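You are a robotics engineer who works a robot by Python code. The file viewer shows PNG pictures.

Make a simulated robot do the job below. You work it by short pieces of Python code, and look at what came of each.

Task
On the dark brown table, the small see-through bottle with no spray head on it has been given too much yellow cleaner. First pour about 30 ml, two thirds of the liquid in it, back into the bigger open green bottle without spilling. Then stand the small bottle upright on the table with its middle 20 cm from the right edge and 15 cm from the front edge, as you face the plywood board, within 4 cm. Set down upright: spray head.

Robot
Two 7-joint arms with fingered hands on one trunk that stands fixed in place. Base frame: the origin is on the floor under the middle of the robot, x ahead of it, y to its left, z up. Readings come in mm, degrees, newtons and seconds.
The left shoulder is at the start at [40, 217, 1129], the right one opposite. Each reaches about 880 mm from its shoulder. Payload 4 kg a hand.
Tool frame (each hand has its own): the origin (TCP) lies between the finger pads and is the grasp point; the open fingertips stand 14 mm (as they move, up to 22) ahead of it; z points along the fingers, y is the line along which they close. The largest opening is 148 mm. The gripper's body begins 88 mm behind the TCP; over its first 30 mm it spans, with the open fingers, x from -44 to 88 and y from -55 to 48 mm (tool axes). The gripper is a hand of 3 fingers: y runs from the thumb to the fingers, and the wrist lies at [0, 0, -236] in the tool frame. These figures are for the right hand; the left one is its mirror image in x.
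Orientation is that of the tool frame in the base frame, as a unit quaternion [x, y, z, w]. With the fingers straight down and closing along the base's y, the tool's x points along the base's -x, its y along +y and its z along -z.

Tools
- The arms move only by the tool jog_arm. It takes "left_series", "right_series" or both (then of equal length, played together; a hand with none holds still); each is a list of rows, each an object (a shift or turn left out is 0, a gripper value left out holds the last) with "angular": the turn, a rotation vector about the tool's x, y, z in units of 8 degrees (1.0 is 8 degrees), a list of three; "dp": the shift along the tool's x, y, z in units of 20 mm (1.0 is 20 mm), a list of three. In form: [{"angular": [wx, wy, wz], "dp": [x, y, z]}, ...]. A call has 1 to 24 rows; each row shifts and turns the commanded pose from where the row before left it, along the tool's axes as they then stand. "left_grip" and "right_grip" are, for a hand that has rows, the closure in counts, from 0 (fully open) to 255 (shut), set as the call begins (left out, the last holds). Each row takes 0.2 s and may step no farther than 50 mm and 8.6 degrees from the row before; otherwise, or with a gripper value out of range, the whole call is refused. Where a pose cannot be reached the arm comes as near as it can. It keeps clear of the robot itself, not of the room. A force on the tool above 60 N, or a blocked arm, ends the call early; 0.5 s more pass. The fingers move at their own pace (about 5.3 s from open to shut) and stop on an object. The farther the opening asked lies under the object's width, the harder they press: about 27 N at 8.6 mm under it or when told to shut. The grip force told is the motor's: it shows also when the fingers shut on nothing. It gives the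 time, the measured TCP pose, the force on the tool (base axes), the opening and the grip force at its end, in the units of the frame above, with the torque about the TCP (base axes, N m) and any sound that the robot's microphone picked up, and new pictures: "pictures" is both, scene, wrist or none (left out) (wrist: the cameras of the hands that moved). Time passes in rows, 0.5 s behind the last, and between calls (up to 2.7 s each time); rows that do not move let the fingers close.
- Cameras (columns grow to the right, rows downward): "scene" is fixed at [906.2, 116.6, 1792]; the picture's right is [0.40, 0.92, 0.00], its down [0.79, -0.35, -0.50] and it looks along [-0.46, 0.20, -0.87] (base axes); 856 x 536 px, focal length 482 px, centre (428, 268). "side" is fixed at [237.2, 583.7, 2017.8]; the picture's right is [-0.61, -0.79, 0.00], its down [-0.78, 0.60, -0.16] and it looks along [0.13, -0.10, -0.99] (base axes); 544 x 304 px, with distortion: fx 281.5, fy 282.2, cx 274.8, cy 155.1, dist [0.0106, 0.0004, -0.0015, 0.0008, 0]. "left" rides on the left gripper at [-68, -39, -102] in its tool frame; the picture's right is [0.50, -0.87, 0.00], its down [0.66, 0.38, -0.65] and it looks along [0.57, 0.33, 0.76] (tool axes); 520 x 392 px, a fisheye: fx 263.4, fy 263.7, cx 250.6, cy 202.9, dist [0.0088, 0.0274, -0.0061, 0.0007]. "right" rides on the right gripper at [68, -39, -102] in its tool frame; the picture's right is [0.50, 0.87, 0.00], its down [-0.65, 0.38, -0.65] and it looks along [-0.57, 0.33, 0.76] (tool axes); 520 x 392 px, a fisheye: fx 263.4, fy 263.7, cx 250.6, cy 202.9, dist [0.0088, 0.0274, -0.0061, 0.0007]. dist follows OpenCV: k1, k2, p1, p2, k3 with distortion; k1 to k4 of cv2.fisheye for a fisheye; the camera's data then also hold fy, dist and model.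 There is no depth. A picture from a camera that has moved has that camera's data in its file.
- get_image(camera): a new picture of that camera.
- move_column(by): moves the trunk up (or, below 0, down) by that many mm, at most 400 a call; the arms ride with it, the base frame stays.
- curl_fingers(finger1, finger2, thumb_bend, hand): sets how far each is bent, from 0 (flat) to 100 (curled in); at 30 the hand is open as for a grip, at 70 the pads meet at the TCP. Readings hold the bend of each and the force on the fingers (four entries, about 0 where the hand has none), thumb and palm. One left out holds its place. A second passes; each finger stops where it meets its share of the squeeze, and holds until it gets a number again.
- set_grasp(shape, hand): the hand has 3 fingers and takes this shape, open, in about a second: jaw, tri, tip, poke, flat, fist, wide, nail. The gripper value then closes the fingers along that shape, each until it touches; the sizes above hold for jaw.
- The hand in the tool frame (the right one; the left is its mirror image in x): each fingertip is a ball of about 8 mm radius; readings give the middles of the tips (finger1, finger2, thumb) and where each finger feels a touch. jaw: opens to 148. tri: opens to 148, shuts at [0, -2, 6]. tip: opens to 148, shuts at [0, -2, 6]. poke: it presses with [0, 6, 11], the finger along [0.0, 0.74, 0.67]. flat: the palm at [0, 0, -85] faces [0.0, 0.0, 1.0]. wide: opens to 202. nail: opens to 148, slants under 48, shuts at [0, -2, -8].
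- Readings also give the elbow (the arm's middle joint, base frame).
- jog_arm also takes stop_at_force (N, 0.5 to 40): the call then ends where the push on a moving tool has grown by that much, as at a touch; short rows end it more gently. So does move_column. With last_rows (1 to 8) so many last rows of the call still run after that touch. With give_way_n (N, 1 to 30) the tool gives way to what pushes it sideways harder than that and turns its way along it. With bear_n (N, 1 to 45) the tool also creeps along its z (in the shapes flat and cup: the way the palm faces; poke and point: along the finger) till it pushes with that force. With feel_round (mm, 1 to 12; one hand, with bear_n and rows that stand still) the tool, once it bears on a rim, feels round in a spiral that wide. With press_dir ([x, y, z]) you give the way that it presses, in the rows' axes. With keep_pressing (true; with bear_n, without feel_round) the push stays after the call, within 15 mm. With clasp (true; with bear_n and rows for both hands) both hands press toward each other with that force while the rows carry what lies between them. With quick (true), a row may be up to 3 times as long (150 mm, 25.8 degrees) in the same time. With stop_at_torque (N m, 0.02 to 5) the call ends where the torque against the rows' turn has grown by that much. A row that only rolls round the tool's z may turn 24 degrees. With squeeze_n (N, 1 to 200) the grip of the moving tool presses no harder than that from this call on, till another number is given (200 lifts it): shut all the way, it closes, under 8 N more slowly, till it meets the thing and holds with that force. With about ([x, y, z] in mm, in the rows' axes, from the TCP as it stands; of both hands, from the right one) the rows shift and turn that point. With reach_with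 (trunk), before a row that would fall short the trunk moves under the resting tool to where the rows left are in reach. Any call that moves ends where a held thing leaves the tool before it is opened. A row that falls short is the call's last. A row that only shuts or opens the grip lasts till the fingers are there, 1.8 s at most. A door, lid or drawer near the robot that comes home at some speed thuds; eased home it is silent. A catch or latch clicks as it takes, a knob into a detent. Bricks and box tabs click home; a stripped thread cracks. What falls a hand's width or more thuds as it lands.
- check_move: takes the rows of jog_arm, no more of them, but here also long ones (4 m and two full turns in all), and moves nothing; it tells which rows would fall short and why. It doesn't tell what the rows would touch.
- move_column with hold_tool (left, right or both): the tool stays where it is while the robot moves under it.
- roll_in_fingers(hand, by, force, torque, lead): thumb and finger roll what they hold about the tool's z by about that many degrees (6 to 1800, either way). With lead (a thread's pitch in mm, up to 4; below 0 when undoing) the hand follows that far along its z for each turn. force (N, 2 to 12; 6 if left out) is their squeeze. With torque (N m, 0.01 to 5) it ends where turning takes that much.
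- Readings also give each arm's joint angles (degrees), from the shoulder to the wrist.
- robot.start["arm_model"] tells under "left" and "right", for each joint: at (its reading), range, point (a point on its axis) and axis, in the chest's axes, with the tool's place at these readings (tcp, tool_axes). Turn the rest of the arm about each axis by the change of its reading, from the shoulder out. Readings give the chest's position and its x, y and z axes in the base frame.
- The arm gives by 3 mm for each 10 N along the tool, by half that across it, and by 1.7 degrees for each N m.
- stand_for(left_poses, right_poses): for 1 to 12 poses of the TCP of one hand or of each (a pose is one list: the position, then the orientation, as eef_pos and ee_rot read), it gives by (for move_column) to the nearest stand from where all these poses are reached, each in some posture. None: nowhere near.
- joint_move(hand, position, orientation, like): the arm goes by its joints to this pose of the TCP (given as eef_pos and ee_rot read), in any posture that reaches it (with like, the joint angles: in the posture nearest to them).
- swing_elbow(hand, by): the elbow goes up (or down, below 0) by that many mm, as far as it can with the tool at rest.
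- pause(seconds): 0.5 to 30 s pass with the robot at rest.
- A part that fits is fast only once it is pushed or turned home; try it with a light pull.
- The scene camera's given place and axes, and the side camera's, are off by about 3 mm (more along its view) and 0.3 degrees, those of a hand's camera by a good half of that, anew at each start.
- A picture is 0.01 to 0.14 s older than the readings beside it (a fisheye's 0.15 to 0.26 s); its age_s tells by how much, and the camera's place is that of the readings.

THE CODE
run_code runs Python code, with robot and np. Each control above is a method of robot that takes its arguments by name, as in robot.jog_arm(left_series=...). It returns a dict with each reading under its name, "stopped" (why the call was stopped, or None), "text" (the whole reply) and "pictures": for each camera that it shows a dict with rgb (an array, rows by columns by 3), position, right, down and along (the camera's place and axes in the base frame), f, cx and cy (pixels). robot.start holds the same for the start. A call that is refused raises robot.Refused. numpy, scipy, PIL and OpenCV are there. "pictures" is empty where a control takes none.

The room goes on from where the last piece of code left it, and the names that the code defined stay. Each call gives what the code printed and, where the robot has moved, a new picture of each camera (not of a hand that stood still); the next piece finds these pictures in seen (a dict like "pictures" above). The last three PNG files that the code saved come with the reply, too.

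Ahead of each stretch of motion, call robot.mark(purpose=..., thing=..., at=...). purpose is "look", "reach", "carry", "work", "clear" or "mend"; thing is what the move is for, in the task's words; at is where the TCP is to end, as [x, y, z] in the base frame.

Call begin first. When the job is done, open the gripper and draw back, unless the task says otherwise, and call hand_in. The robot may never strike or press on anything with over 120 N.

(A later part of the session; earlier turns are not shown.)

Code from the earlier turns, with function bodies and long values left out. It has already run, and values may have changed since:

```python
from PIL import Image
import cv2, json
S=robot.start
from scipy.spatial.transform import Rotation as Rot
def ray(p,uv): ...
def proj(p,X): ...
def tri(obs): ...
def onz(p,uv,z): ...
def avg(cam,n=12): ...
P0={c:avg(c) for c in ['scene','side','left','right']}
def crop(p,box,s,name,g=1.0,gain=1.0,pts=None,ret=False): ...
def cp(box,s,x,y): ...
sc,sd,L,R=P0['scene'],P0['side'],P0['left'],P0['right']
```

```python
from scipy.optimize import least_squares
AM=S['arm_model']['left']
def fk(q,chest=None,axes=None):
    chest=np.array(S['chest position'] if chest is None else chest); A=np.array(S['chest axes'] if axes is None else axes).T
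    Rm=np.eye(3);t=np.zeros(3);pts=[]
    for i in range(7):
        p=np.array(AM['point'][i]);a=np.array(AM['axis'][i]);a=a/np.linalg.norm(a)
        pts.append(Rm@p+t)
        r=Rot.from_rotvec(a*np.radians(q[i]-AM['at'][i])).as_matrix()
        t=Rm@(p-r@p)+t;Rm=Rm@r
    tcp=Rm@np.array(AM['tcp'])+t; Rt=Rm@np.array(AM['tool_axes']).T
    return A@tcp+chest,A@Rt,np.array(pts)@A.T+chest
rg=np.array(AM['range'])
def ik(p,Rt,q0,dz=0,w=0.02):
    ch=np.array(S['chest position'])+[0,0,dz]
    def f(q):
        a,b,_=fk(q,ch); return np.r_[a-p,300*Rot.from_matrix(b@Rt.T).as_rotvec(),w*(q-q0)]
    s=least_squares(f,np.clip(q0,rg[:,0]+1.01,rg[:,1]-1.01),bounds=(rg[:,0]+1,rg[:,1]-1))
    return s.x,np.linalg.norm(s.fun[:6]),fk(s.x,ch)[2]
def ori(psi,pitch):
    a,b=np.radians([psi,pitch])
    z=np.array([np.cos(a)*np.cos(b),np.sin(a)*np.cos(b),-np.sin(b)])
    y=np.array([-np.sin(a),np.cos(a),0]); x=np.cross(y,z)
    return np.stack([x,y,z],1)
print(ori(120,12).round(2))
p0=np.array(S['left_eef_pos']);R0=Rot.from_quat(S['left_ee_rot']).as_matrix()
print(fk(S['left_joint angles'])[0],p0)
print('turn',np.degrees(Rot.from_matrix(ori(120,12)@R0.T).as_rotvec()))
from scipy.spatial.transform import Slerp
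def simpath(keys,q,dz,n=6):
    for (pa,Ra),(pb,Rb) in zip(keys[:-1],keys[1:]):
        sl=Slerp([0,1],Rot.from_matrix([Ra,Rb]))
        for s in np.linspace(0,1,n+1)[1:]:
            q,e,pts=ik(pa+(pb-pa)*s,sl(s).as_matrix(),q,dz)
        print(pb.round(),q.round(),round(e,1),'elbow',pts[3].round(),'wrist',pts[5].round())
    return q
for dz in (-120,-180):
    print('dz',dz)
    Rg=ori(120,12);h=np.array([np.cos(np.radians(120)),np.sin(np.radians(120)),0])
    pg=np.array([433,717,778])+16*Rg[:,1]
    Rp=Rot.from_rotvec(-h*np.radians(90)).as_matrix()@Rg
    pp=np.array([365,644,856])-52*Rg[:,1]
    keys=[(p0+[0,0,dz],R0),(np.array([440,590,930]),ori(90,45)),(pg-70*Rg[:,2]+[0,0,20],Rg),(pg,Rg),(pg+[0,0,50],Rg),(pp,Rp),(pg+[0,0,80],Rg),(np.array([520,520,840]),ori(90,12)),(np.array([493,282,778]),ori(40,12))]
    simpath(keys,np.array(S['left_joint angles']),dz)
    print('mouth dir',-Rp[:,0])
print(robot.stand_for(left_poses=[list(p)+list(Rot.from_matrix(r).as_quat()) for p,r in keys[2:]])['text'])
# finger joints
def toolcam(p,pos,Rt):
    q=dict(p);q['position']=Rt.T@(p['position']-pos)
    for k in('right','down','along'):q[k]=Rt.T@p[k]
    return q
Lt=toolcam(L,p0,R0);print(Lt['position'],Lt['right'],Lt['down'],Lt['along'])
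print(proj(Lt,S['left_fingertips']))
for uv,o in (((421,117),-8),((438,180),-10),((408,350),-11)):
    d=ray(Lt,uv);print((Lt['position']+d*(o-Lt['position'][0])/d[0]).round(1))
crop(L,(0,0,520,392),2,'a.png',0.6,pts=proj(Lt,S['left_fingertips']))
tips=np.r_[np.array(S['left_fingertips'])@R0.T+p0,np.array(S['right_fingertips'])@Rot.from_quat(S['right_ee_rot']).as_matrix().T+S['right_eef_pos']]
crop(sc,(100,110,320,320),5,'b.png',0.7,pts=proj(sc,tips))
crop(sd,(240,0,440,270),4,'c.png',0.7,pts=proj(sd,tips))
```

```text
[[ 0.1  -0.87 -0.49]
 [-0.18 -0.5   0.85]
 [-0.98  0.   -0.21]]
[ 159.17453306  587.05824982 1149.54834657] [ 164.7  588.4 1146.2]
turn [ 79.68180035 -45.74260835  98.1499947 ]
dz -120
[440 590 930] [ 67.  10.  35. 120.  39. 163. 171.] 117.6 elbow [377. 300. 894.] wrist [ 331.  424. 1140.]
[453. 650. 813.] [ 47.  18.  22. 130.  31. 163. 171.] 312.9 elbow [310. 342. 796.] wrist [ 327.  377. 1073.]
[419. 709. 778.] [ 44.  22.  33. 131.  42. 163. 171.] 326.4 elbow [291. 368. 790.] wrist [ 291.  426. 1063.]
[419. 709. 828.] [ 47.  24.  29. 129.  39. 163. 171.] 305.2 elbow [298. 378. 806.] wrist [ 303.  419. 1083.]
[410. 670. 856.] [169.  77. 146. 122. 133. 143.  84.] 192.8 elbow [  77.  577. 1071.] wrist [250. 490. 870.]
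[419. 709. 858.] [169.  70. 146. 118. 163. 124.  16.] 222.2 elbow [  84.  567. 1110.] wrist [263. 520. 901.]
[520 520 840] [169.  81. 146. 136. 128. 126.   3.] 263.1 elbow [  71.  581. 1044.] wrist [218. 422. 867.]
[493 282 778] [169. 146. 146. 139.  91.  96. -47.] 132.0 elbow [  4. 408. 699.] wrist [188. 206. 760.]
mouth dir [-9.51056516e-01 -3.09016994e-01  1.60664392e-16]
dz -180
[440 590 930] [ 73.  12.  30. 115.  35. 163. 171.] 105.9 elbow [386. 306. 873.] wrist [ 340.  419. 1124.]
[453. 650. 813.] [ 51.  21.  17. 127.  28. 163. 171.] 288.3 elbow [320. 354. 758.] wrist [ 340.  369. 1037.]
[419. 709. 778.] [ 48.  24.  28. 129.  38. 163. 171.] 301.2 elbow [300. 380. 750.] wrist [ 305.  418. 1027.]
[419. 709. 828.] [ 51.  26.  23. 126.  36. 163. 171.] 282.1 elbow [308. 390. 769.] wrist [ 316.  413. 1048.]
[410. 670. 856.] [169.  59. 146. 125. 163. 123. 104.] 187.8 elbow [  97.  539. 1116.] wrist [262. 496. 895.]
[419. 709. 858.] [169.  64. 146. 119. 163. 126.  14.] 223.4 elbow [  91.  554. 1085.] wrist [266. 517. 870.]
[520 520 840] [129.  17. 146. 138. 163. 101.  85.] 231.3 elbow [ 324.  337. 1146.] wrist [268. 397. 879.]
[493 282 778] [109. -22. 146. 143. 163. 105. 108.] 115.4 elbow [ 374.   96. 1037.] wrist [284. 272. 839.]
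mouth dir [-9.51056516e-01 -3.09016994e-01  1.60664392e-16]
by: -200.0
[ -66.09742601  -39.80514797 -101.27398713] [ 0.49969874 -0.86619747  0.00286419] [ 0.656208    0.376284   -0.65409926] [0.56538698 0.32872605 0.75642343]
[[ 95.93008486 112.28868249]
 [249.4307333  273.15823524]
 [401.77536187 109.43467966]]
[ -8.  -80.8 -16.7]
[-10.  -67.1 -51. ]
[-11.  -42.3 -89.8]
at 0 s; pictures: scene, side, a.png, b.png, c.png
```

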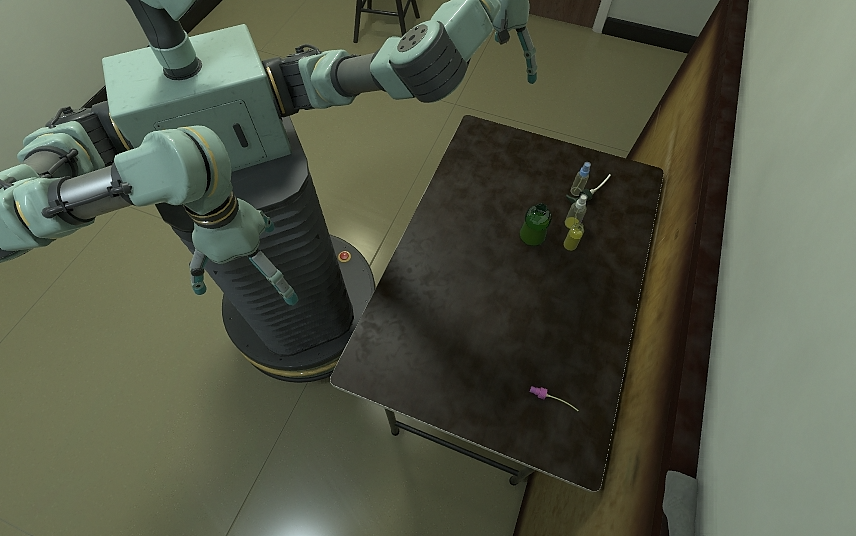

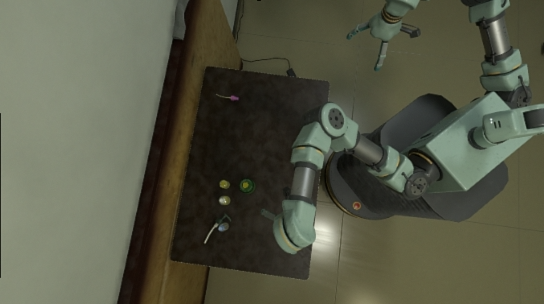

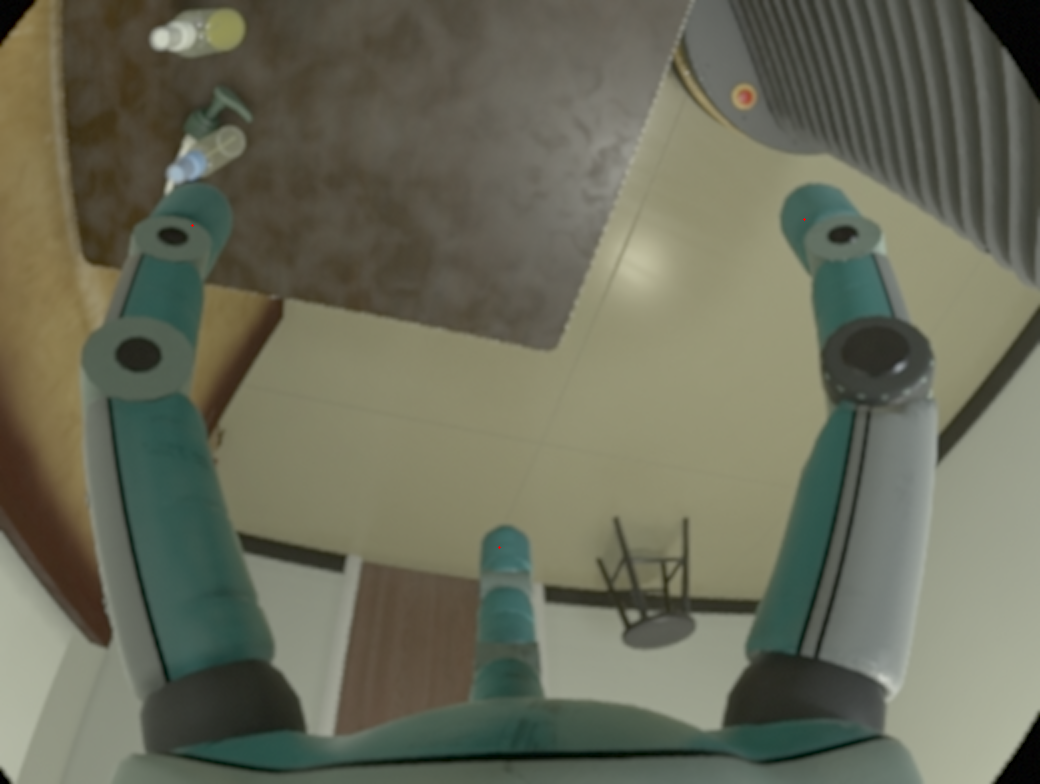

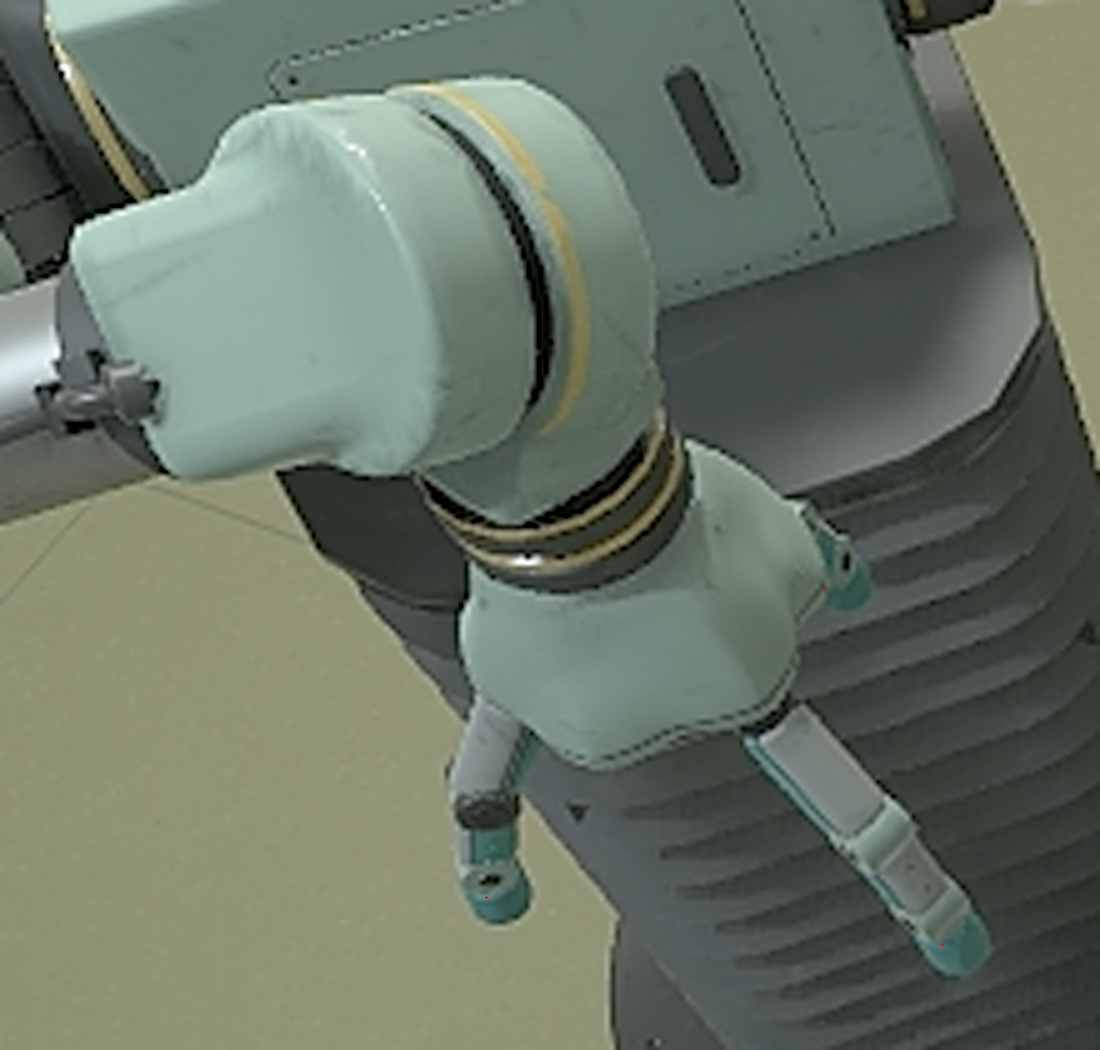

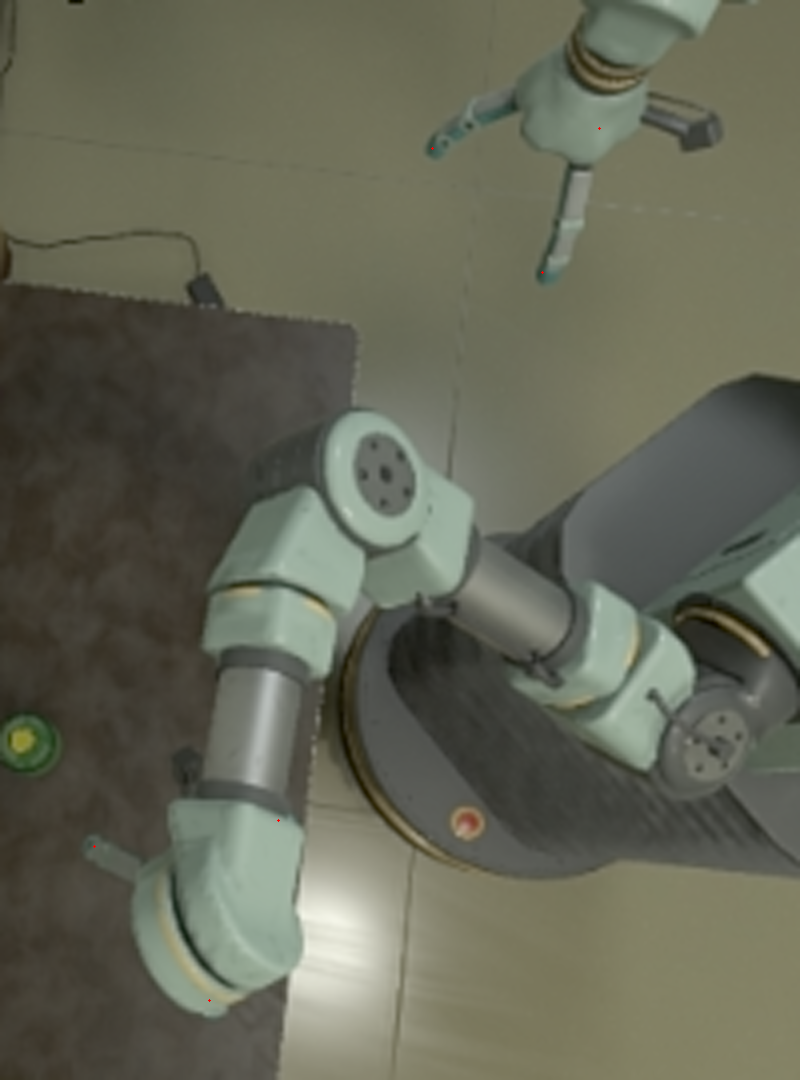

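```python
rng=np.random.default_rng(0)
def allsol(p,Rt,dz,n=40):
    out=[]
    for i in range(n):
        q0=rng.uniform(rg[:,0],rg[:,1]); q,e,pts=ik(p,Rt,q0,dz,w=0.003)
        if e<1: out.append(np.r_[q,pts[3]])
    out=np.array(out)
    return out[np.lexsort((out[:,2],np.sign(out[:,5])))] if len(out) else out
np.set_printoptions(suppress=True,linewidth=150)
for nm,p,Rt in (('grasp',pg,Rg),('pour',pp,Rp)):
    print(nm);print(allsol(p,Rt,-170,30).round())
print(Rp.round(2))
```

```text
grasp
[[  46.   37.   -8.   59.    5. -142. -137.  270.  434.  776.]
 [  68.    5.   76.   59. -119.  -70. -170.  377.  278.  832.]
 [  83.    5.  106.   59. -163.  -62. -151.  397.  280.  908.]
 [  94.   12.  132.   59.  163.  -68. -130.  393.  313.  966.]
 [  96.   13.  136.   59.  159.  -70. -127.  391.  320.  974.]
 [  99.   17.  146.   59.  148.  -76. -119.  383.  341.  990.]
 [  89.   53. -120.   59.  163.  148.  -25.  280.  493.  941.]
 [  50.   46.  -33.   59.   81.  163.  -75.  258.  471.  811.]
 [  46.   38.  -11.   59.   76.  144.  -69.  268.  439.  779.]
 [  55.   13.   45.   59.   49.   92.  -48.  338.  318.  773.]
 [  57.   11.   51.   59.   45.   87.  -45.  347.  308.  782.]
 [  61.    8.   60.   59.   38.   81.  -40.  358.  295.  797.]
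 [  62.    7.   63.   59.   35.   78.  -38.  362.  291.  803.]
 [  80.    5.  100.   59.   -7.   62.   -9.  394.  276.  892.]
 [  99.   17.  146.   59.  -74.   76.   18.  384.  340.  990.]]
pour
[[  37.   45.  -16.   87.   16. -156.  -49.  220.  470.  765.]
 [ -61.  146.   -0.   87.  113. -121.   11.  319.  422. 1081.]
 [  44.    7.   36.   87.  -74.  -80. -106.  305.  281.  716.]
 [ 100.   -3.  125.   88.  137.  -52.  -24.  403.  223. 1005.]
 [ 111.    8.  146.   88.  122.  -74.   -7.  384.  287. 1063.]
 [ -61.  146.   -0.   87. -150.  121.  108.  319.  422. 1081.]
 [ -61.  146.   -0.   87. -150.  121.  108.  319.  422. 1081.]
 [ -61.  146.   -0.   87. -150.  121.  108.  319.  422. 1081.]
 [  40.   14.   26.   87.   64.   93.   23.  284.  319.  707.]
 [  40.   13.   27.   87.   64.   92.   23.  286.  315.  707.]
 [  41.   11.   30.   87.   63.   88.   25.  292.  304.  709.]
 [  47.    3.   42.   87.   57.   72.   32.  320.  258.  728.]
 [  52.   -2.   52.   87.   51.   61.   39.  340.  230.  751.]
 [  63.   -8.   69.   87.   35.   46.   55.  369.  197.  802.]
 [  65.   -9.   73.   87.   29.   43.   60.  375.  191.  816.]
 [  75.  -10.   87.   87.    4.   36.   82.  392.  182.  868.]
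 [  77.  -10.   91.   87.   -3.   35.   88.  395.  182.  880.]
 [  90.   -8.  110.   87.  -44.   40.  117.  405.  195.  951.]
 [ 101.   -2.  128.   87.  -75.   54.  130.  402.  230. 1014.]]
[[ 0.95 -0.   -0.31]
 [ 0.31 -0.    0.95]
 [-0.   -1.   -0.  ]]
at 0 s; pictures: none, as the robot has not moved
```

```python
dz=-150
ch=np.array(S['chest position'])+[0,0,dz]
def camat(p,Rt):
    q=dict(Lt);q['position']=p+Rt@Lt['position']
    for k in('right','down','along'):q[k]=Rt@Lt[k]
    return q
SB=np.array([433,717,740.]);GB=np.array([365,644,740.]);WB=np.array([379,759,740.])
pA=np.array([455,620,935.]);RA=ori(120,42)
qA,e,pts=ik(pA,RA,np.array([100,0,95,75,-10,80,-10.]),dz);print(qA.round(),e,pts[3],pts[5])
qs=np.array(S['left_joint angles'])
for s in np.linspace(0,1,11):
    p,Rt,pts=fk(qs+(qA-qs)*s,ch);tp=np.array(S['left_fingertips'])@Rt.T+p
    print(round(s,1),p.round(),Rt[:,2].round(2),'tipz',tp[:,2].min().round(),'elbow',pts[3].round(),'wrist',pts[5].round())
print(proj(camat(pA,RA),[SB,SB+[0,0,90],GB,GB+[0,0,118]]).round())
print(simpath([(pA,RA),(pg-70*Rg[:,2]+[0,0,15],Rg),(pg,Rg),(pg+[0,0,50],Rg),(pp,Rp),(pg+[0,0,80],Rg),(np.array([520,520,840]),ori(90,12)),(np.array([493,282,778]),ori(40,12))],qA,dz))
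for psi in (-30,0,30,60,90):
    a=allsol(np.array([493,282,778.]),ori(psi,12),dz,30);print(psi);print(a[(a[:,5]>0)&(a[:,9]>820)].round() if len(a) else None)
```

```text
[113.  -0. 111.  66.  -7.  74. -35.] 0.003054958532948798 [ 378.73057773  243.29559207 1115.77804094] [ 542.65620503  468.37979356 1092.60306895]
0.0 [ 159.  587. 1000.] [ 0.  0. -1.] tipz 993.0 elbow [ 316.  366. 1169.] wrist [ 158.  587. 1235.]
0.1 [169. 588. 991.] [-0.11 -0.03 -0.99] tipz 976.0 elbow [ 324.  355. 1166.] wrist [ 196.  596. 1225.]
0.2 [180. 592. 985.] [-0.23 -0.04 -0.97] tipz 962.0 elbow [ 331.  344. 1161.] wrist [ 235.  601. 1214.]
0.3 [195. 598. 980.] [-0.34 -0.01 -0.94] tipz 954.0 elbow [ 339.  333. 1157.] wrist [ 275.  601. 1202.]
0.4 [215. 607. 975.] [-0.43  0.04 -0.9 ] tipz 951.0 elbow [ 346.  321. 1152.] wrist [ 316.  596. 1188.]
0.5 [241. 616. 971.] [-0.5   0.12 -0.86] tipz 938.0 elbow [ 353.  309. 1147.] wrist [ 358.  587. 1173.]
0.6 [272. 625. 966.] [-0.54  0.22 -0.81] tipz 921.0 elbow [ 359.  296. 1141.] wrist [ 398.  572. 1158.]
0.7 [310. 631. 960.] [-0.54  0.33 -0.77] tipz 905.0 elbow [ 365.  283. 1135.] wrist [ 438.  553. 1142.]
0.8 [353. 634. 953.] [-0.52  0.44 -0.73] tipz 893.0 elbow [ 370.  270. 1129.] wrist [ 475.  529. 1125.]
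0.9 [402. 630. 945.] [-0.46  0.55 -0.7 ] tipz 883.0 elbow [ 375.  257. 1123.] wrist [ 510.  501. 1109.]
1.0 [455. 620. 935.] [-0.37  0.64 -0.67] tipz 878.0 elbow [ 379.  243. 1116.] wrist [ 543.  468. 1093.]
[[303. 125.]
 [285.  94.]
 [245. 177.]
 [194. 158.]]
[453. 650. 808.] [ 82.  -2. 101.  59. -12.  71. -11.] 0.0 elbow [401. 237. 922.] wrist [569. 450. 856.]
[419. 709. 778.] [ 78.   5. 102.  57.  -9.  63.  -7.] 0.0 elbow [392. 281. 901.] wrist [534. 509. 827.]
[419. 709. 828.] [ 84.   4. 101.  62. -10.  61. -10.] 0.0 elbow [399. 272. 935.] wrist [534. 509. 877.]
[410. 670. 856.] [64. -9. 74. 86. 28. 43. 64.] 0.0 elbow [371. 192. 827.] wrist [483. 446. 856.]
[419. 709. 858.] [ 86.   3.  99.  64.  -9.  61. -14.] 0.0 elbow [401. 268. 952.] wrist [534. 509. 907.]
[520 520 840] [104. -22. 131.  92. -58.  41.  35.] 0.0 elbow [ 381.  102. 1043.] wrist [520. 290. 889.]
[493 282 778] [  93.  -22.  146.  119. -163.   88.  106.] 151.7 elbow [385.  96. 974.] wrist [351. 270. 758.]
[  93.15380075  -22.          146.          118.79366328 -163.           87.61571674  105.97991383]
-30
[[ 108.   77. -146.  128.  112.   36.   36.  141.  569.  986.]
 [  52.   82.  -82.  128.  131.   24.   20.  105.  575.  933.]
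 [  28.   80.  -56.  128.  141.   20.    9.   94.  573.  913.]
 [  27.   80.  -55.  128.  142.   20.    8.   94.  573.  912.]
 [   9.   76.  -32.  128.  163.   17.  -14.   80.  569.  884.]
 [  -2.   69.  -16.  128. -163.   18.  -52.   64.  557.  844.]
 [  -2.   69.  -16.  128. -163.   18.  -52.   64.  557.  844.]
 [  -2.   68.  -14.  128. -159.   18.  -56.   63.  554.  838.]
 [  -4.   65.  -10.  128. -149.   21.  -69.   57.  547.  820.]
 [ -65.  107.   24.  128.  108.   41.   39.  156.  564. 1004.]]
0
[[  54.   67.  -88.  142.  130.   90.  -22.  176.  542.  880.]
 [  33.   65.  -62.  142.  135.   85.  -30.  148.  537.  837.]
 [  97.  -22.  143.  142.  123.  151.   72.  385.   98.  997.]
 [  99.  -19.  146.  142.  120.  151.   67.  389.  113. 1010.]]
30
[]
60
[]
90
[[ 101.    4. -141.   88. -163.  160.    5.  403.  222. 1029.]
 [ 101.    4. -141.   88. -163.  160.    5.  403.  222. 1029.]]
at 0 s; pictures: none, as the robot has not moved
```

```python
import time
t0=time.time()
PT=np.array([493,282,778.])
seeds=[[50,-15,50,90,20,60,0],[30,10,-10,110,20,80,-30],[20,30,-40,120,0,60,0],[70,-20,90,70,-10,70,0],[30,-10,0,100,70,70,-70]]
for dz_ in (-150,0,100,180):
    for psi in (-30,0,30,45,60,75,90,105,120):
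        Rt=ori(psi,12);res=[]
        for s in seeds:
            q,e,pts=ik(PT+16*Rt[:,1],Rt,np.array(s,float),dz_,w=0.005)
            if e<1: res.append(np.r_[q,pts[3]])
        if res:
            res=np.array(res);i=np.argsort(res[:,2]);print(dz_,psi,res[i[0]].round(),res[i[-1]].round())
print(time.time()-t0)
```

```text
-150 -30 [ 41.  82. -69. 125. 130.  19.  22.  99. 575. 927.] [ -5.  52.   3. 125.  73. -35.  92.  49. 507. 756.]
-150 0 [ 31.  68. -60. 141. 137.  81. -27. 135. 546. 848.] [ 14. -18.  38. 141.  56. -96.  81. 147. 122. 643.]
-150 30 [ 17.  28. -36. 139.  99. 123. -80. 159. 376. 672.] [  6.   2. -11. 139. 113.  91. -92. 104. 225. 619.]
-150 45 [ 12.   3. -22. 131.  85. 110. -88. 145. 224. 629.] [  7. -21.  -4. 131.  97.  75. -89. 111.  87. 645.]
-150 60 [ 13. -17. -11. 120.  71.  94. -80. 148. 102. 650.] [ 13. -22.  -7. 120.  73.  87. -78. 142.  77. 657.]
-150 75 [ 20. -22.  -7. 107.  53. 105. -74. 184.  77. 674.] [ 20. -22.  -7. 107.  53. 105. -74. 184.  77. 674.]
-150 90 [ 29. -22.  -4.  92.  35. 124. -75. 230.  78. 700.] [ 29. -22.  -4.  92.  35. 124. -75. 230.  78. 700.]
-150 105 [ 39. -22.   2.  76.  15. 146. -81. 275.  82. 734.] [ 39. -22.   2.  76.  15. 146. -81. 275.  82. 734.]
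0 -30 [ 14.  66. -54. 105.  78.  19.  59.  98. 541. 968.] [ -9.  33.   4. 105.  97. -35.  43.  22. 419. 825.]
0 0 [ 15.  58. -62. 119. 116.  67.  -8. 110. 511. 923.] [ -6. -11.  27. 119.  53. -50.  58.  25. 163. 768.]
0 30 [  4.  29. -40. 118. 100.  96. -42.  87. 376. 803.] [ -7. -22.  13. 118. -30. -31. 115.  25.  87. 788.]
0 45 [  2.   8. -26. 111.  87.  94. -50.  77. 258. 768.] [ -4. -22.   5. 111.  92.  48. -50.  46.  83. 789.]
0 60 [  4. -11. -11. 101.  71.  88. -47.  94. 140. 776.] [  3. -22.   0. 101.  70.  71. -42.  87.  81. 793.]
0 75 [ 12. -22.  -1.  88.  54.  95. -42. 140.  82. 805.] [ 12. -22.  -0.  88.  54.  94. -41. 140.  80. 805.]
0 90 [ 23. -22.   3.  72.  41. 117. -43. 199.  82. 829.] [ 23. -22.   3.  72.  41. 117. -43. 199.  82. 829.]
0 105 [ 36. -22.  13.  52.  26. 138. -45. 263.  87. 871.] [ 36. -22.  13.  52.  26. 138. -45. 263.  87. 871.]
100 -30 [  20.   56.  -68.   85.   54.   34.   73.  125.  506. 1022.] [ -3.  11.  23.  85. 105. -62.  22.  50. 297. 873.]
100 0 [  6.  46. -54.  99. 103.  54.   8.  84. 464. 963.] [-12.   2.  13.  99.  59. -18.  43.  -7. 238. 867.]
100 30 [ -1.  21. -35.  98.  96.  77. -21.  58. 333. 883.] [ -7. -22.  20.  98. -72. -12. 151.  28.  90. 887.]
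100 45 [ -1.   4. -21.  91.  83.  78. -26.  60. 229. 864.] [ -3. -22.  12.  91.  71.  39. -16.  50.  86. 888.]
100 60 [  4. -11.  -9.  80.  67.  83. -24.  94. 144. 875.] [  4. -22.   8.  80.  59.  65. -16.  92.  84. 893.]
100 75 [ 14. -16.  -4.  66.  56. 100. -24. 153. 116. 896.] [ 14. -22.   8.  66.  50.  89. -18. 151.  84. 907.]
100 90 [ 27. -17.   1.  45.  48. 120. -23. 225. 112. 933.] [ 28. -22.  16.  45.  39. 111. -16. 225.  88. 942.]
180 -30 [  20.   45.  -73.   62.   38.   46.   83.  144.  457. 1053.] [ 11.  -1.  51.  62.  99. -88.   7. 128. 233. 955.]
180 0 [ -1.  32. -39.  79.  80.  37.  29.  57. 394. 990.] [ -9.  15.  -7.  79.  32.  12.  67.  15. 306. 955.]
180 30 [ -3.  10. -23.  77.  82.  58.  -0.  48. 267. 947.] [ -2. -21.  27.  77.  14.  16.  51.  55. 101. 963.]
180 45 [  1.  -1. -16.  69.  73.  70.  -4.  76. 202. 946.] [  2. -22.  22.  69.  40.  39.  17.  81.  91. 969.]
180 60 [  9.  -8. -12.  57.  65.  86.  -5. 128. 159. 959.] [ 10. -22.  20.  57.  41.  64.   8. 129.  90. 978.]
180 75 [ 23. -13.  -8.  34.  59. 103.  -2. 206. 134. 994.] [  25.  -22.   30.   34.   29.   88.    9.  208.   95. 1009.]
21.060731649398804
at 0 s; pictures: none, as the robot has not moved
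```

```python
def pose(r): return np.array(r['left_eef_pos']),Rot.from_quat(r['left_ee_rot']).as_matrix()
def show(r):
    for k in ('stopped','clock','left_eef_pos','left_ee_rot','left_force','left_torque','left_gripper_width','left_gripper_force','left_bend','left_finger forces','left_fingertips','left_joint angles','left_elbow','chest position'): print(k,r.get(k))
robot.mark(purpose='reach',thing='small see-through bottle',at=[455,620,935])
r=robot.joint_move(hand='left',position=list(pA+[0,0,150]),orientation=list(Rot.from_matrix(RA).as_quat()),like=[113,0,111,66,-7,74,-35])
print(r['text'])
V1=avg('left',8);r1=r
if not r['stopped'] and np.linalg.norm(pose(r)[0]-pA-[0,0,150])<10:
    r=robot.move_column(by=-150);show(r)
    V2=avg('left',8);r2=r
```

```text
clock: 4.2
left_eef_pos: [455.5, 619.3, 1085.8]
left_ee_rot: [0.792, -0.456, -0.352, -0.203]
left_force: [0.1, -0.3, 0.0]
left_torque: [-0.05, 0.02, 0.01]
left_gripper_width: 147.9
left_gripper_force: 0.1
left_shape: jaw
left_bend: [30.0, 30.0, 30.0]
left_finger forces: [0.1, 0.0, 0.0, 0.0, 0.1, 0.0]
left_fingertips: [[-70.7, 41.3, 5.4], [71.5, 40.9, 5.9], [-0.4, -82.6, 6.3]]
left_joint angles: [115.0, -0.7, 112.0, 68.1, -8.5, 73.1, -34.3]
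left_elbow: [378.1, 241.4, 1270.5]
right_eef_pos: [452.7, 11.5, 1142.9]
right_ee_rot: [0.001, 1.0, 0.001, -0.002]
right_force: [0.0, -0.2, -0.3]
right_torque: [0.0, -0.02, -0.04]
right_gripper_width: 147.8
right_gripper_force: 0.1
right_shape: jaw
right_bend: [30.0, 30.0, 30.0]
right_finger forces: [0.0, 0.0, 0.1, 0.0, 0.1, 0.0]
right_fingertips: [[70.7, 40.5, 5.5], [-71.2, 41.2, 6.1], [0.6, -82.6, 6.1]]
right_joint angles: [118.2, 8.9, -84.1, 81.4, -110.3, 129.9, 120.3]
right_elbow: [361.4, -240.7, 1305.5]
trunk travel left (down, up): [-299.0, 206.0]
chest position: [5.6, 0.9, 1128.6]
chest axes: [[1.0, 0.0, -0.0049], [0.0, 1.0, -0.001], [0.0049, 0.001, 1.0]]
stopped None
clock 6.7
left_eef_pos [454.6, 619.4, 936.5]
left_ee_rot [0.792, -0.456, -0.352, -0.203]
left_force [-0.4, 0.5, -0.1]
left_torque [0.0, 0.01, -0.02]
left_gripper_width 147.9
left_gripper_force 0.0
left_bend [30.0, 30.0, 30.0]
left_finger forces [0.0, 0.1, 0.0, 0.1, 0.1, 0.0]
left_fingertips [[-70.7, 41.3, 5.4], [71.5, 40.9, 5.9], [-0.4, -82.6, 6.3]]
left_joint angles [114.6, -0.8, 111.2, 68.1, -7.5, 73.1, -35.0]
left_elbow [375.3, 241.1, 1121.2]
chest position [4.7, 0.8, 979.8]
at 7 s; pictures: scene, right, left, side
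```

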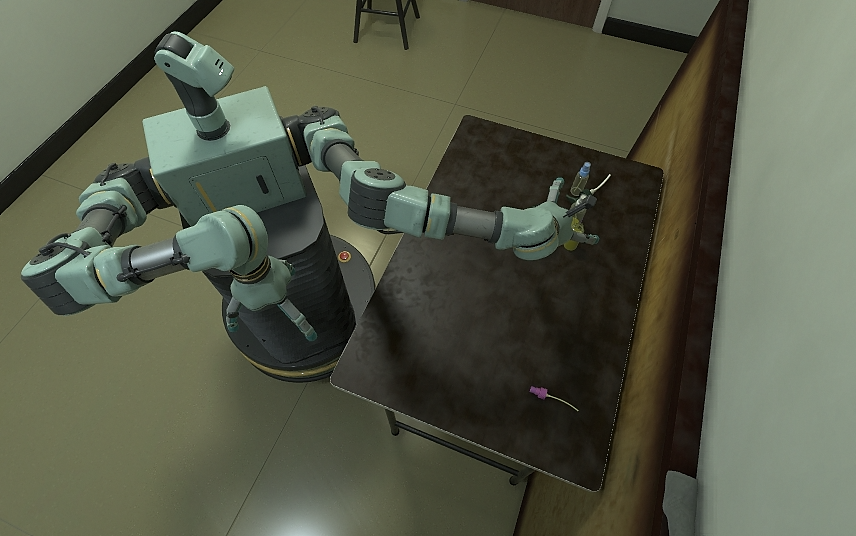

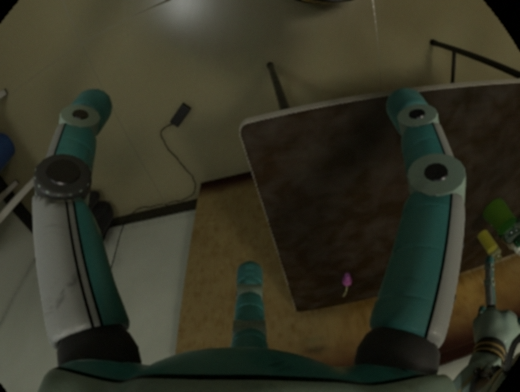

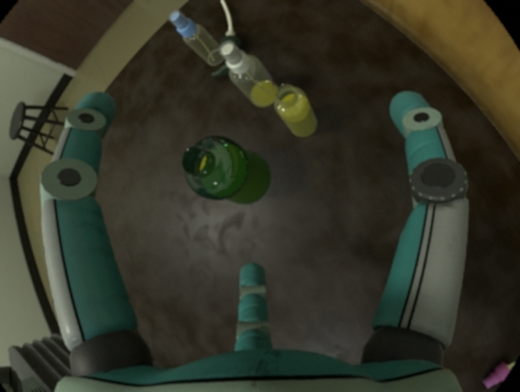

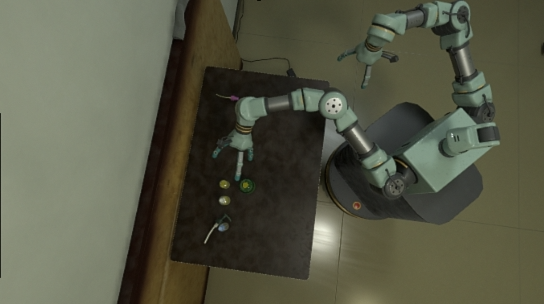

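```python
V2=avg('left',24)
crop(V2,(175,125,280,210),10,'a.png',0.55)
crop(V2,(262,75,326,143),14,'b.png',0.7,1.3)
print(proj(V1,[SB,SB+[0,0,90],GB,GB+[0,0,118]]).round())
crop(V1,(190,110,310,235),8,'c.png',0.55)
```

```text
[[319. 152.]
 [311. 138.]
 [277. 188.]
 [254. 179.]]
at 7 s; pictures: a.png, b.png, c.png
```

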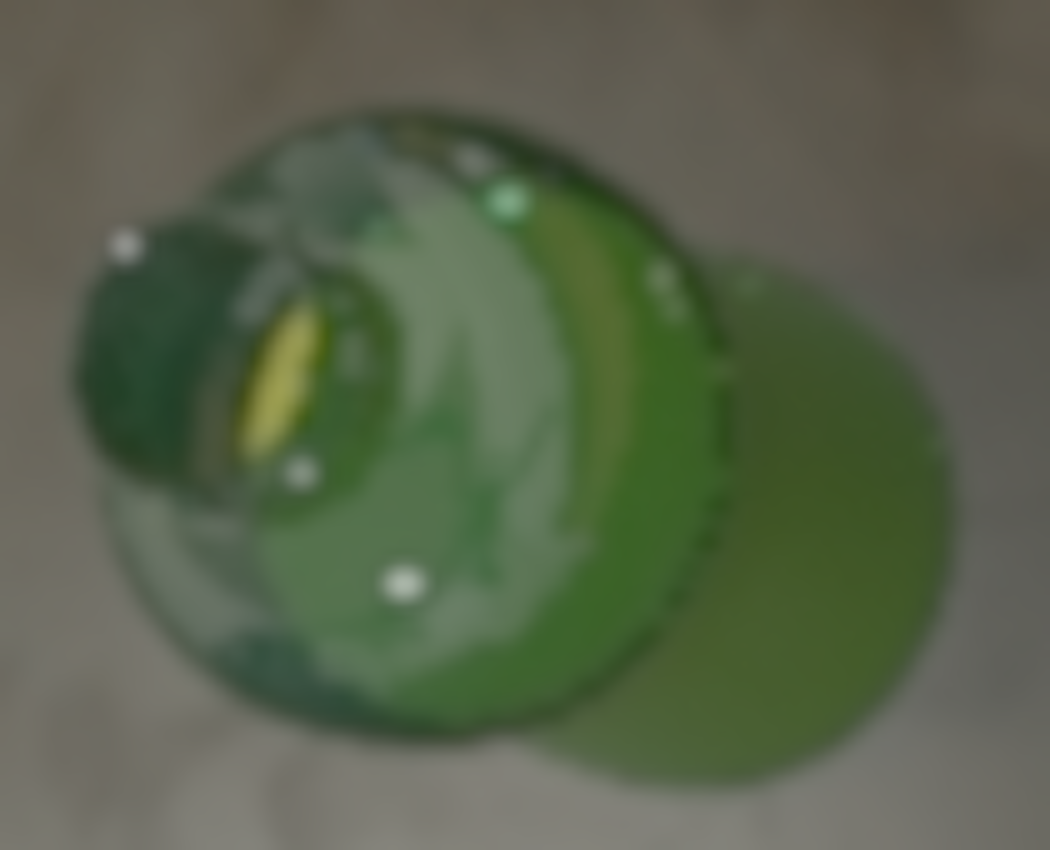

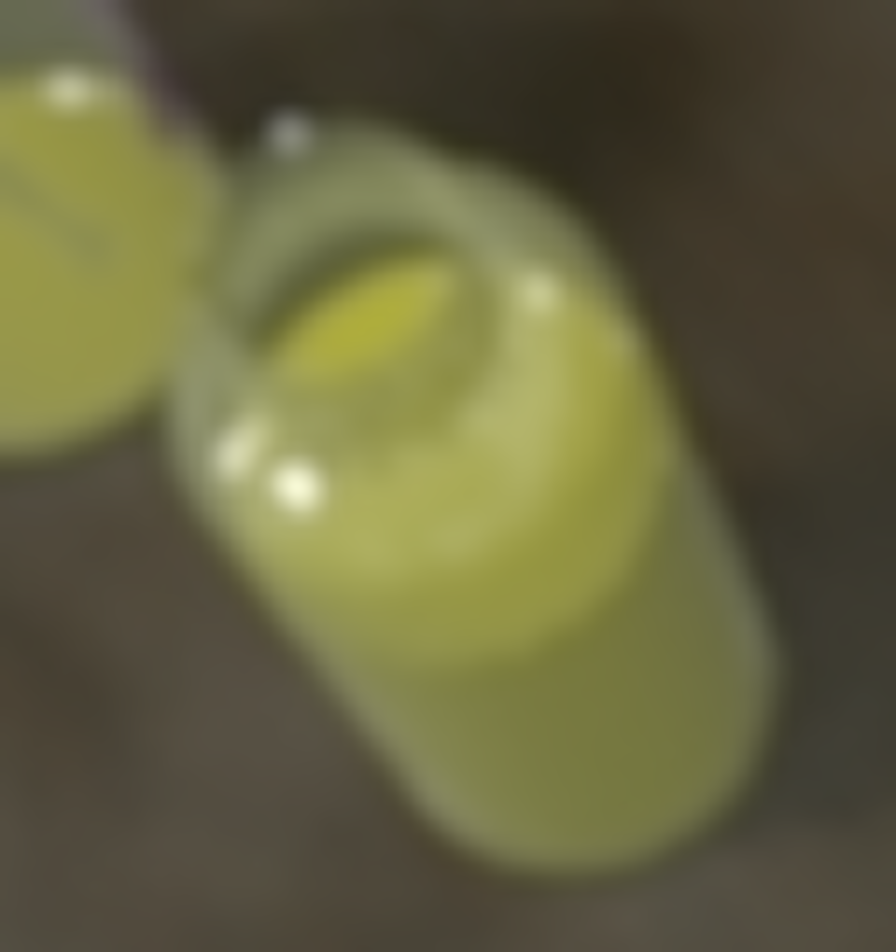

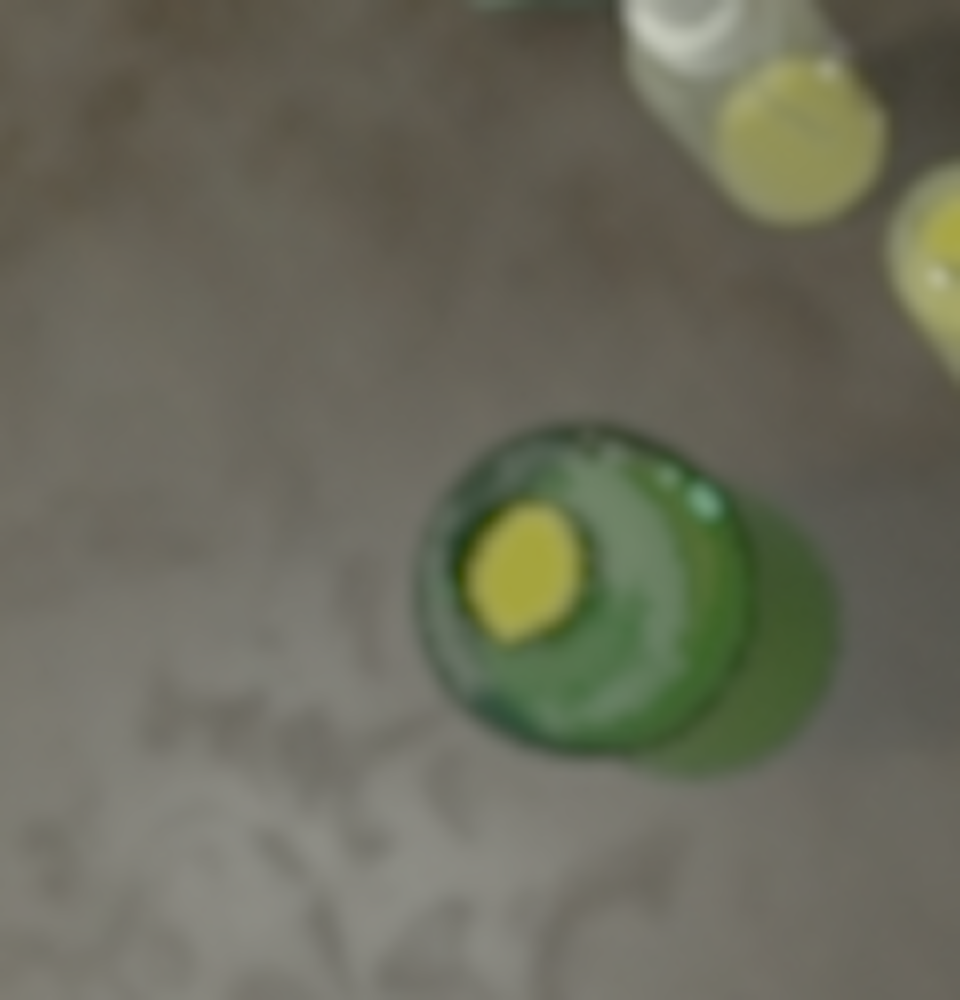

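```python
for V,rr in ((V1,r1),(V2,r2)):
    t=toolcam(V,*pose(rr));print(t['position'].round(2),t['right'].round(4),t['along'].round(4))
R2=avg('right',12)
b2g=(175,125);b2s=(262,75);b1=(190,110)
print(tri([(V2,cp(b2g,10,205,358)),(V1,cp(b1,8,512,568)),(sc,cp((505,185),12,440,265)-[3.5,1.5]),(R,cp((440,150),11,490,525))]))
print(tri([(V2,cp(b2g,10,205,358)),(V1,cp(b1,8,512,568))]))
print(tri([(V2,cp(b2s,14,342,255)),(sc,cp((505,185),12,890,500)-[3.5,1.5]),(R,cp((440,150),11,335,750))]))
print(onz(V2,cp(b2s,14,590,690),741),onz(V2,cp(b2g,10,690,520),741))
def circ(c,r,n=48,Rm=np.eye(3)):
    a=np.linspace(0,2*np.pi,n,endpoint=False);return np.array(c)+np.stack([r*np.cos(a),r*np.sin(a),0*a],1)@Rm.T
crop(V1,(292,120,340,170),16,'a.png',0.7,1.3)
crop(R2,(465,190,520,270),12,'b.png',0.6,1.3)
crop(V1,(0,0,520,392),2,'c.png',0.6)
```

```text
[ -67.04  -38.65 -101.07] [ 0.498  -0.8671  0.0017] [0.5674 0.3274 0.7556]
[ -68.77  -38.4  -102.13] [ 0.5009 -0.8655  0.0002] [0.5671 0.3284 0.7553]
(array([363.44223149, 642.22754812, 860.21908066]), [array([-0.4, -0.4]), array([-1.1, -0.7]), array([-0.4,  1. ]), array([0.1, 0.4])])
(array([367.17141715, 641.12324142, 864.82034166]), [array([-0.,  0.]), array([ 0., -0.])])
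(array([431.49675103, 716.55461953, 833.03072653]), [array([-0.8,  1.6]), array([ 0.8, -1. ]), array([-0.7, -0.1])])
[431.38649031 718.48248764 741.        ] [360.22050194 643.01455111 741.        ]
at 7 s; pictures: a.png, b.png, c.png
```

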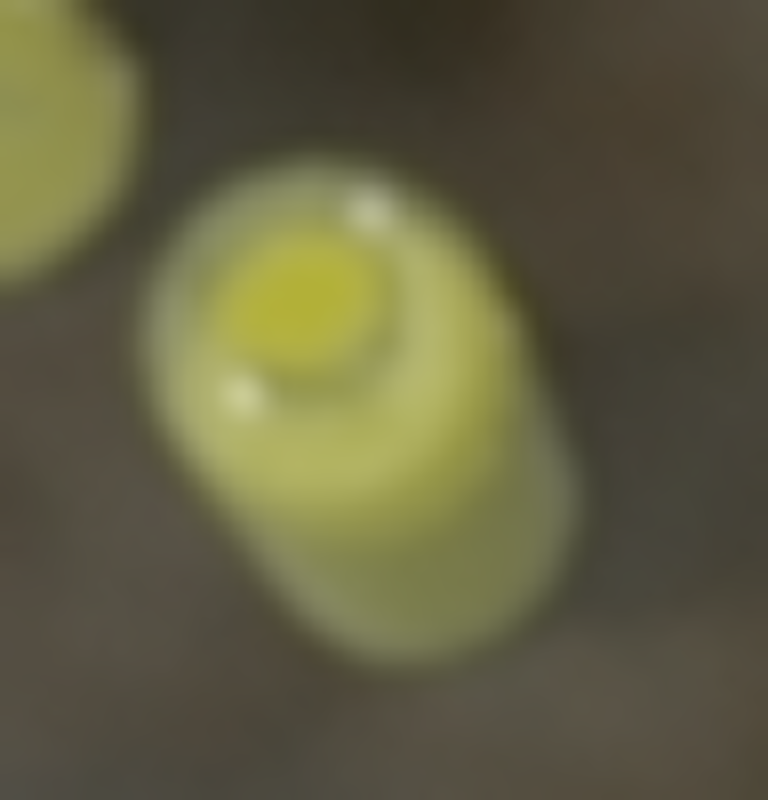

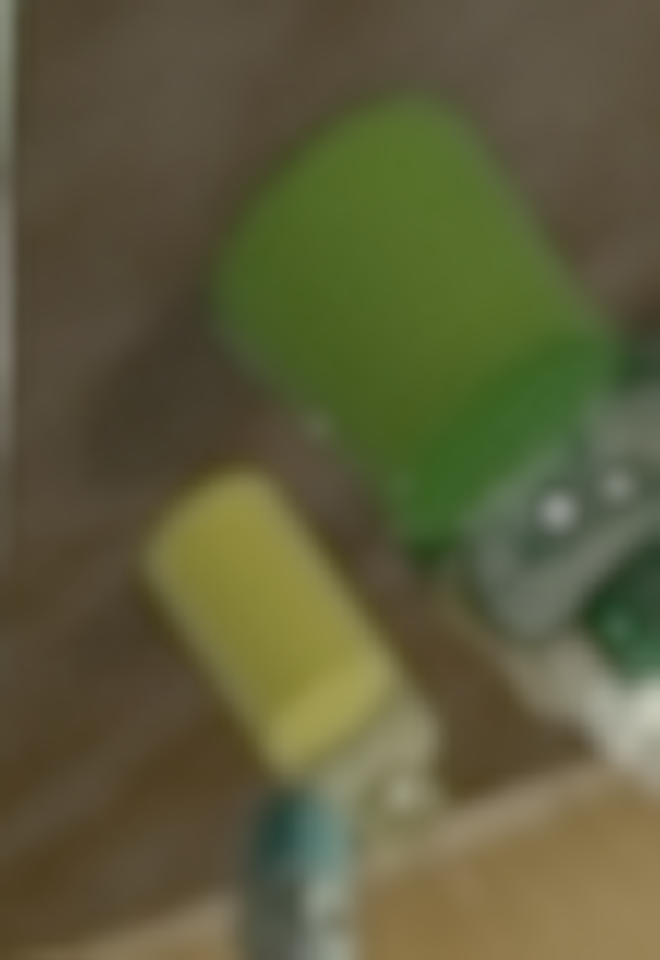

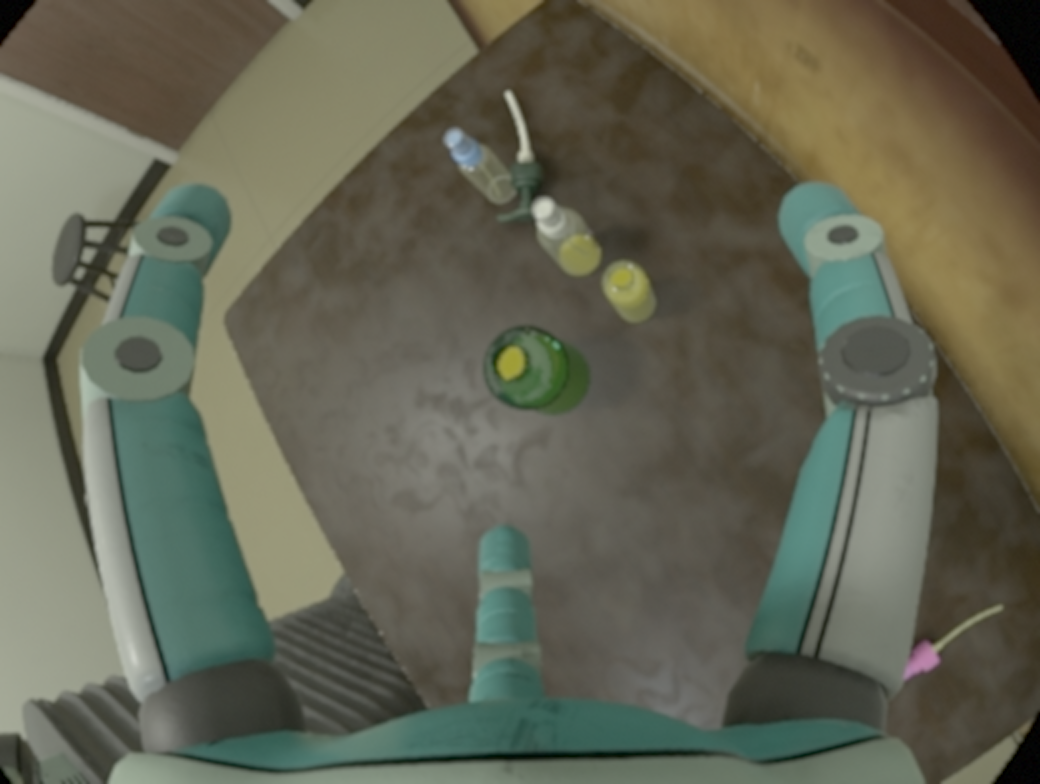

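```python
def rows_from(start,poses):
    p,Rm=start;rows=[]
    for q,Rn in poses:
        rows.append({'dp':[float(v) for v in Rm.T@(q-p)/20],'angular':[float(v) for v in np.degrees(Rot.from_matrix(Rm.T@Rn).as_rotvec())/8]})
        p,Rm=q,Rn
    return rows
def seg(a,b,n,ease=True):
    sl=Slerp([0,1],Rot.from_matrix([a[1],b[1]]));out=[]
    for s in np.linspace(0,1,n+1)[1:]:
        if ease: s=0.3*s+0.7*(3*s*s-2*s**3)
        s=min(s,1.0)
        out.append((a[0]+(b[0]-a[0])*s,sl(s).as_matrix()))
    return out
CMD=(pA.copy(),RA.copy())
def go(poses,**kw):
    global CMD,r
    r=robot.jog_arm(left_series=rows_from(CMD,poses),**kw)
    CMD=poses[-1] if not r['stopped'] else pose(r)
    p,Rm=pose(r);print('err',(p-CMD[0]).round(1),np.degrees(Rot.from_matrix(Rm@CMD[1].T).as_rotvec()).round(2))
    return r
SB=np.array([431.5,717,741.]);GB=np.array([363,642.5,741.])
Rg=ori(120,10)
pB=SB+[0,0,40]+13*Rg[:,1]-65*Rg[:,2]+[0,0,20]
path=seg(CMD,(pB,Rg),14)
print(pB,robot.check_move(left_series=rows_from(CMD,path))['text'])
robot.mark(purpose='reach',thing='small see-through bottle',at=list(pB))
go(path,left_grip=110);show(r)
V3=avg('left',24);r3=r
```

```text
[452.24792172 655.06354542 812.28713155] every row is in reach
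left fingertips at the last pose, as now bent (base frame): [[408.0, 650.0, 882.0], [420.0, 629.0, 742.0], [521.0, 701.0, 812.0]]
err [-0.3  0.4  0.3] [-0.08 -0.07  0.03]
stopped None
clock 10.7
left_eef_pos [451.9, 655.5, 812.6]
left_ee_rot [0.664, -0.383, -0.556, -0.321]
left_force [-0.2, 0.7, -0.5]
left_torque [-0.02, 0.02, 0.03]
left_gripper_width 83.9
left_gripper_force 0.1
left_bend [47.0, 47.0, 47.0]
left_finger forces [0.0, 0.1, 0.0, 0.0, 0.0, 0.0]
left_fingertips [[-42.4, 25.2, 5.7], [42.7, 25.7, 5.6], [0.2, -49.6, 6.1]]
left_joint angles [80.9, -1.9, 98.5, 60.4, -10.7, 69.4, -10.7]
left_elbow [399.1, 234.4, 918.4]
chest position [5.0, 0.8, 979.7]
at 11 s; pictures: scene, left, side
```

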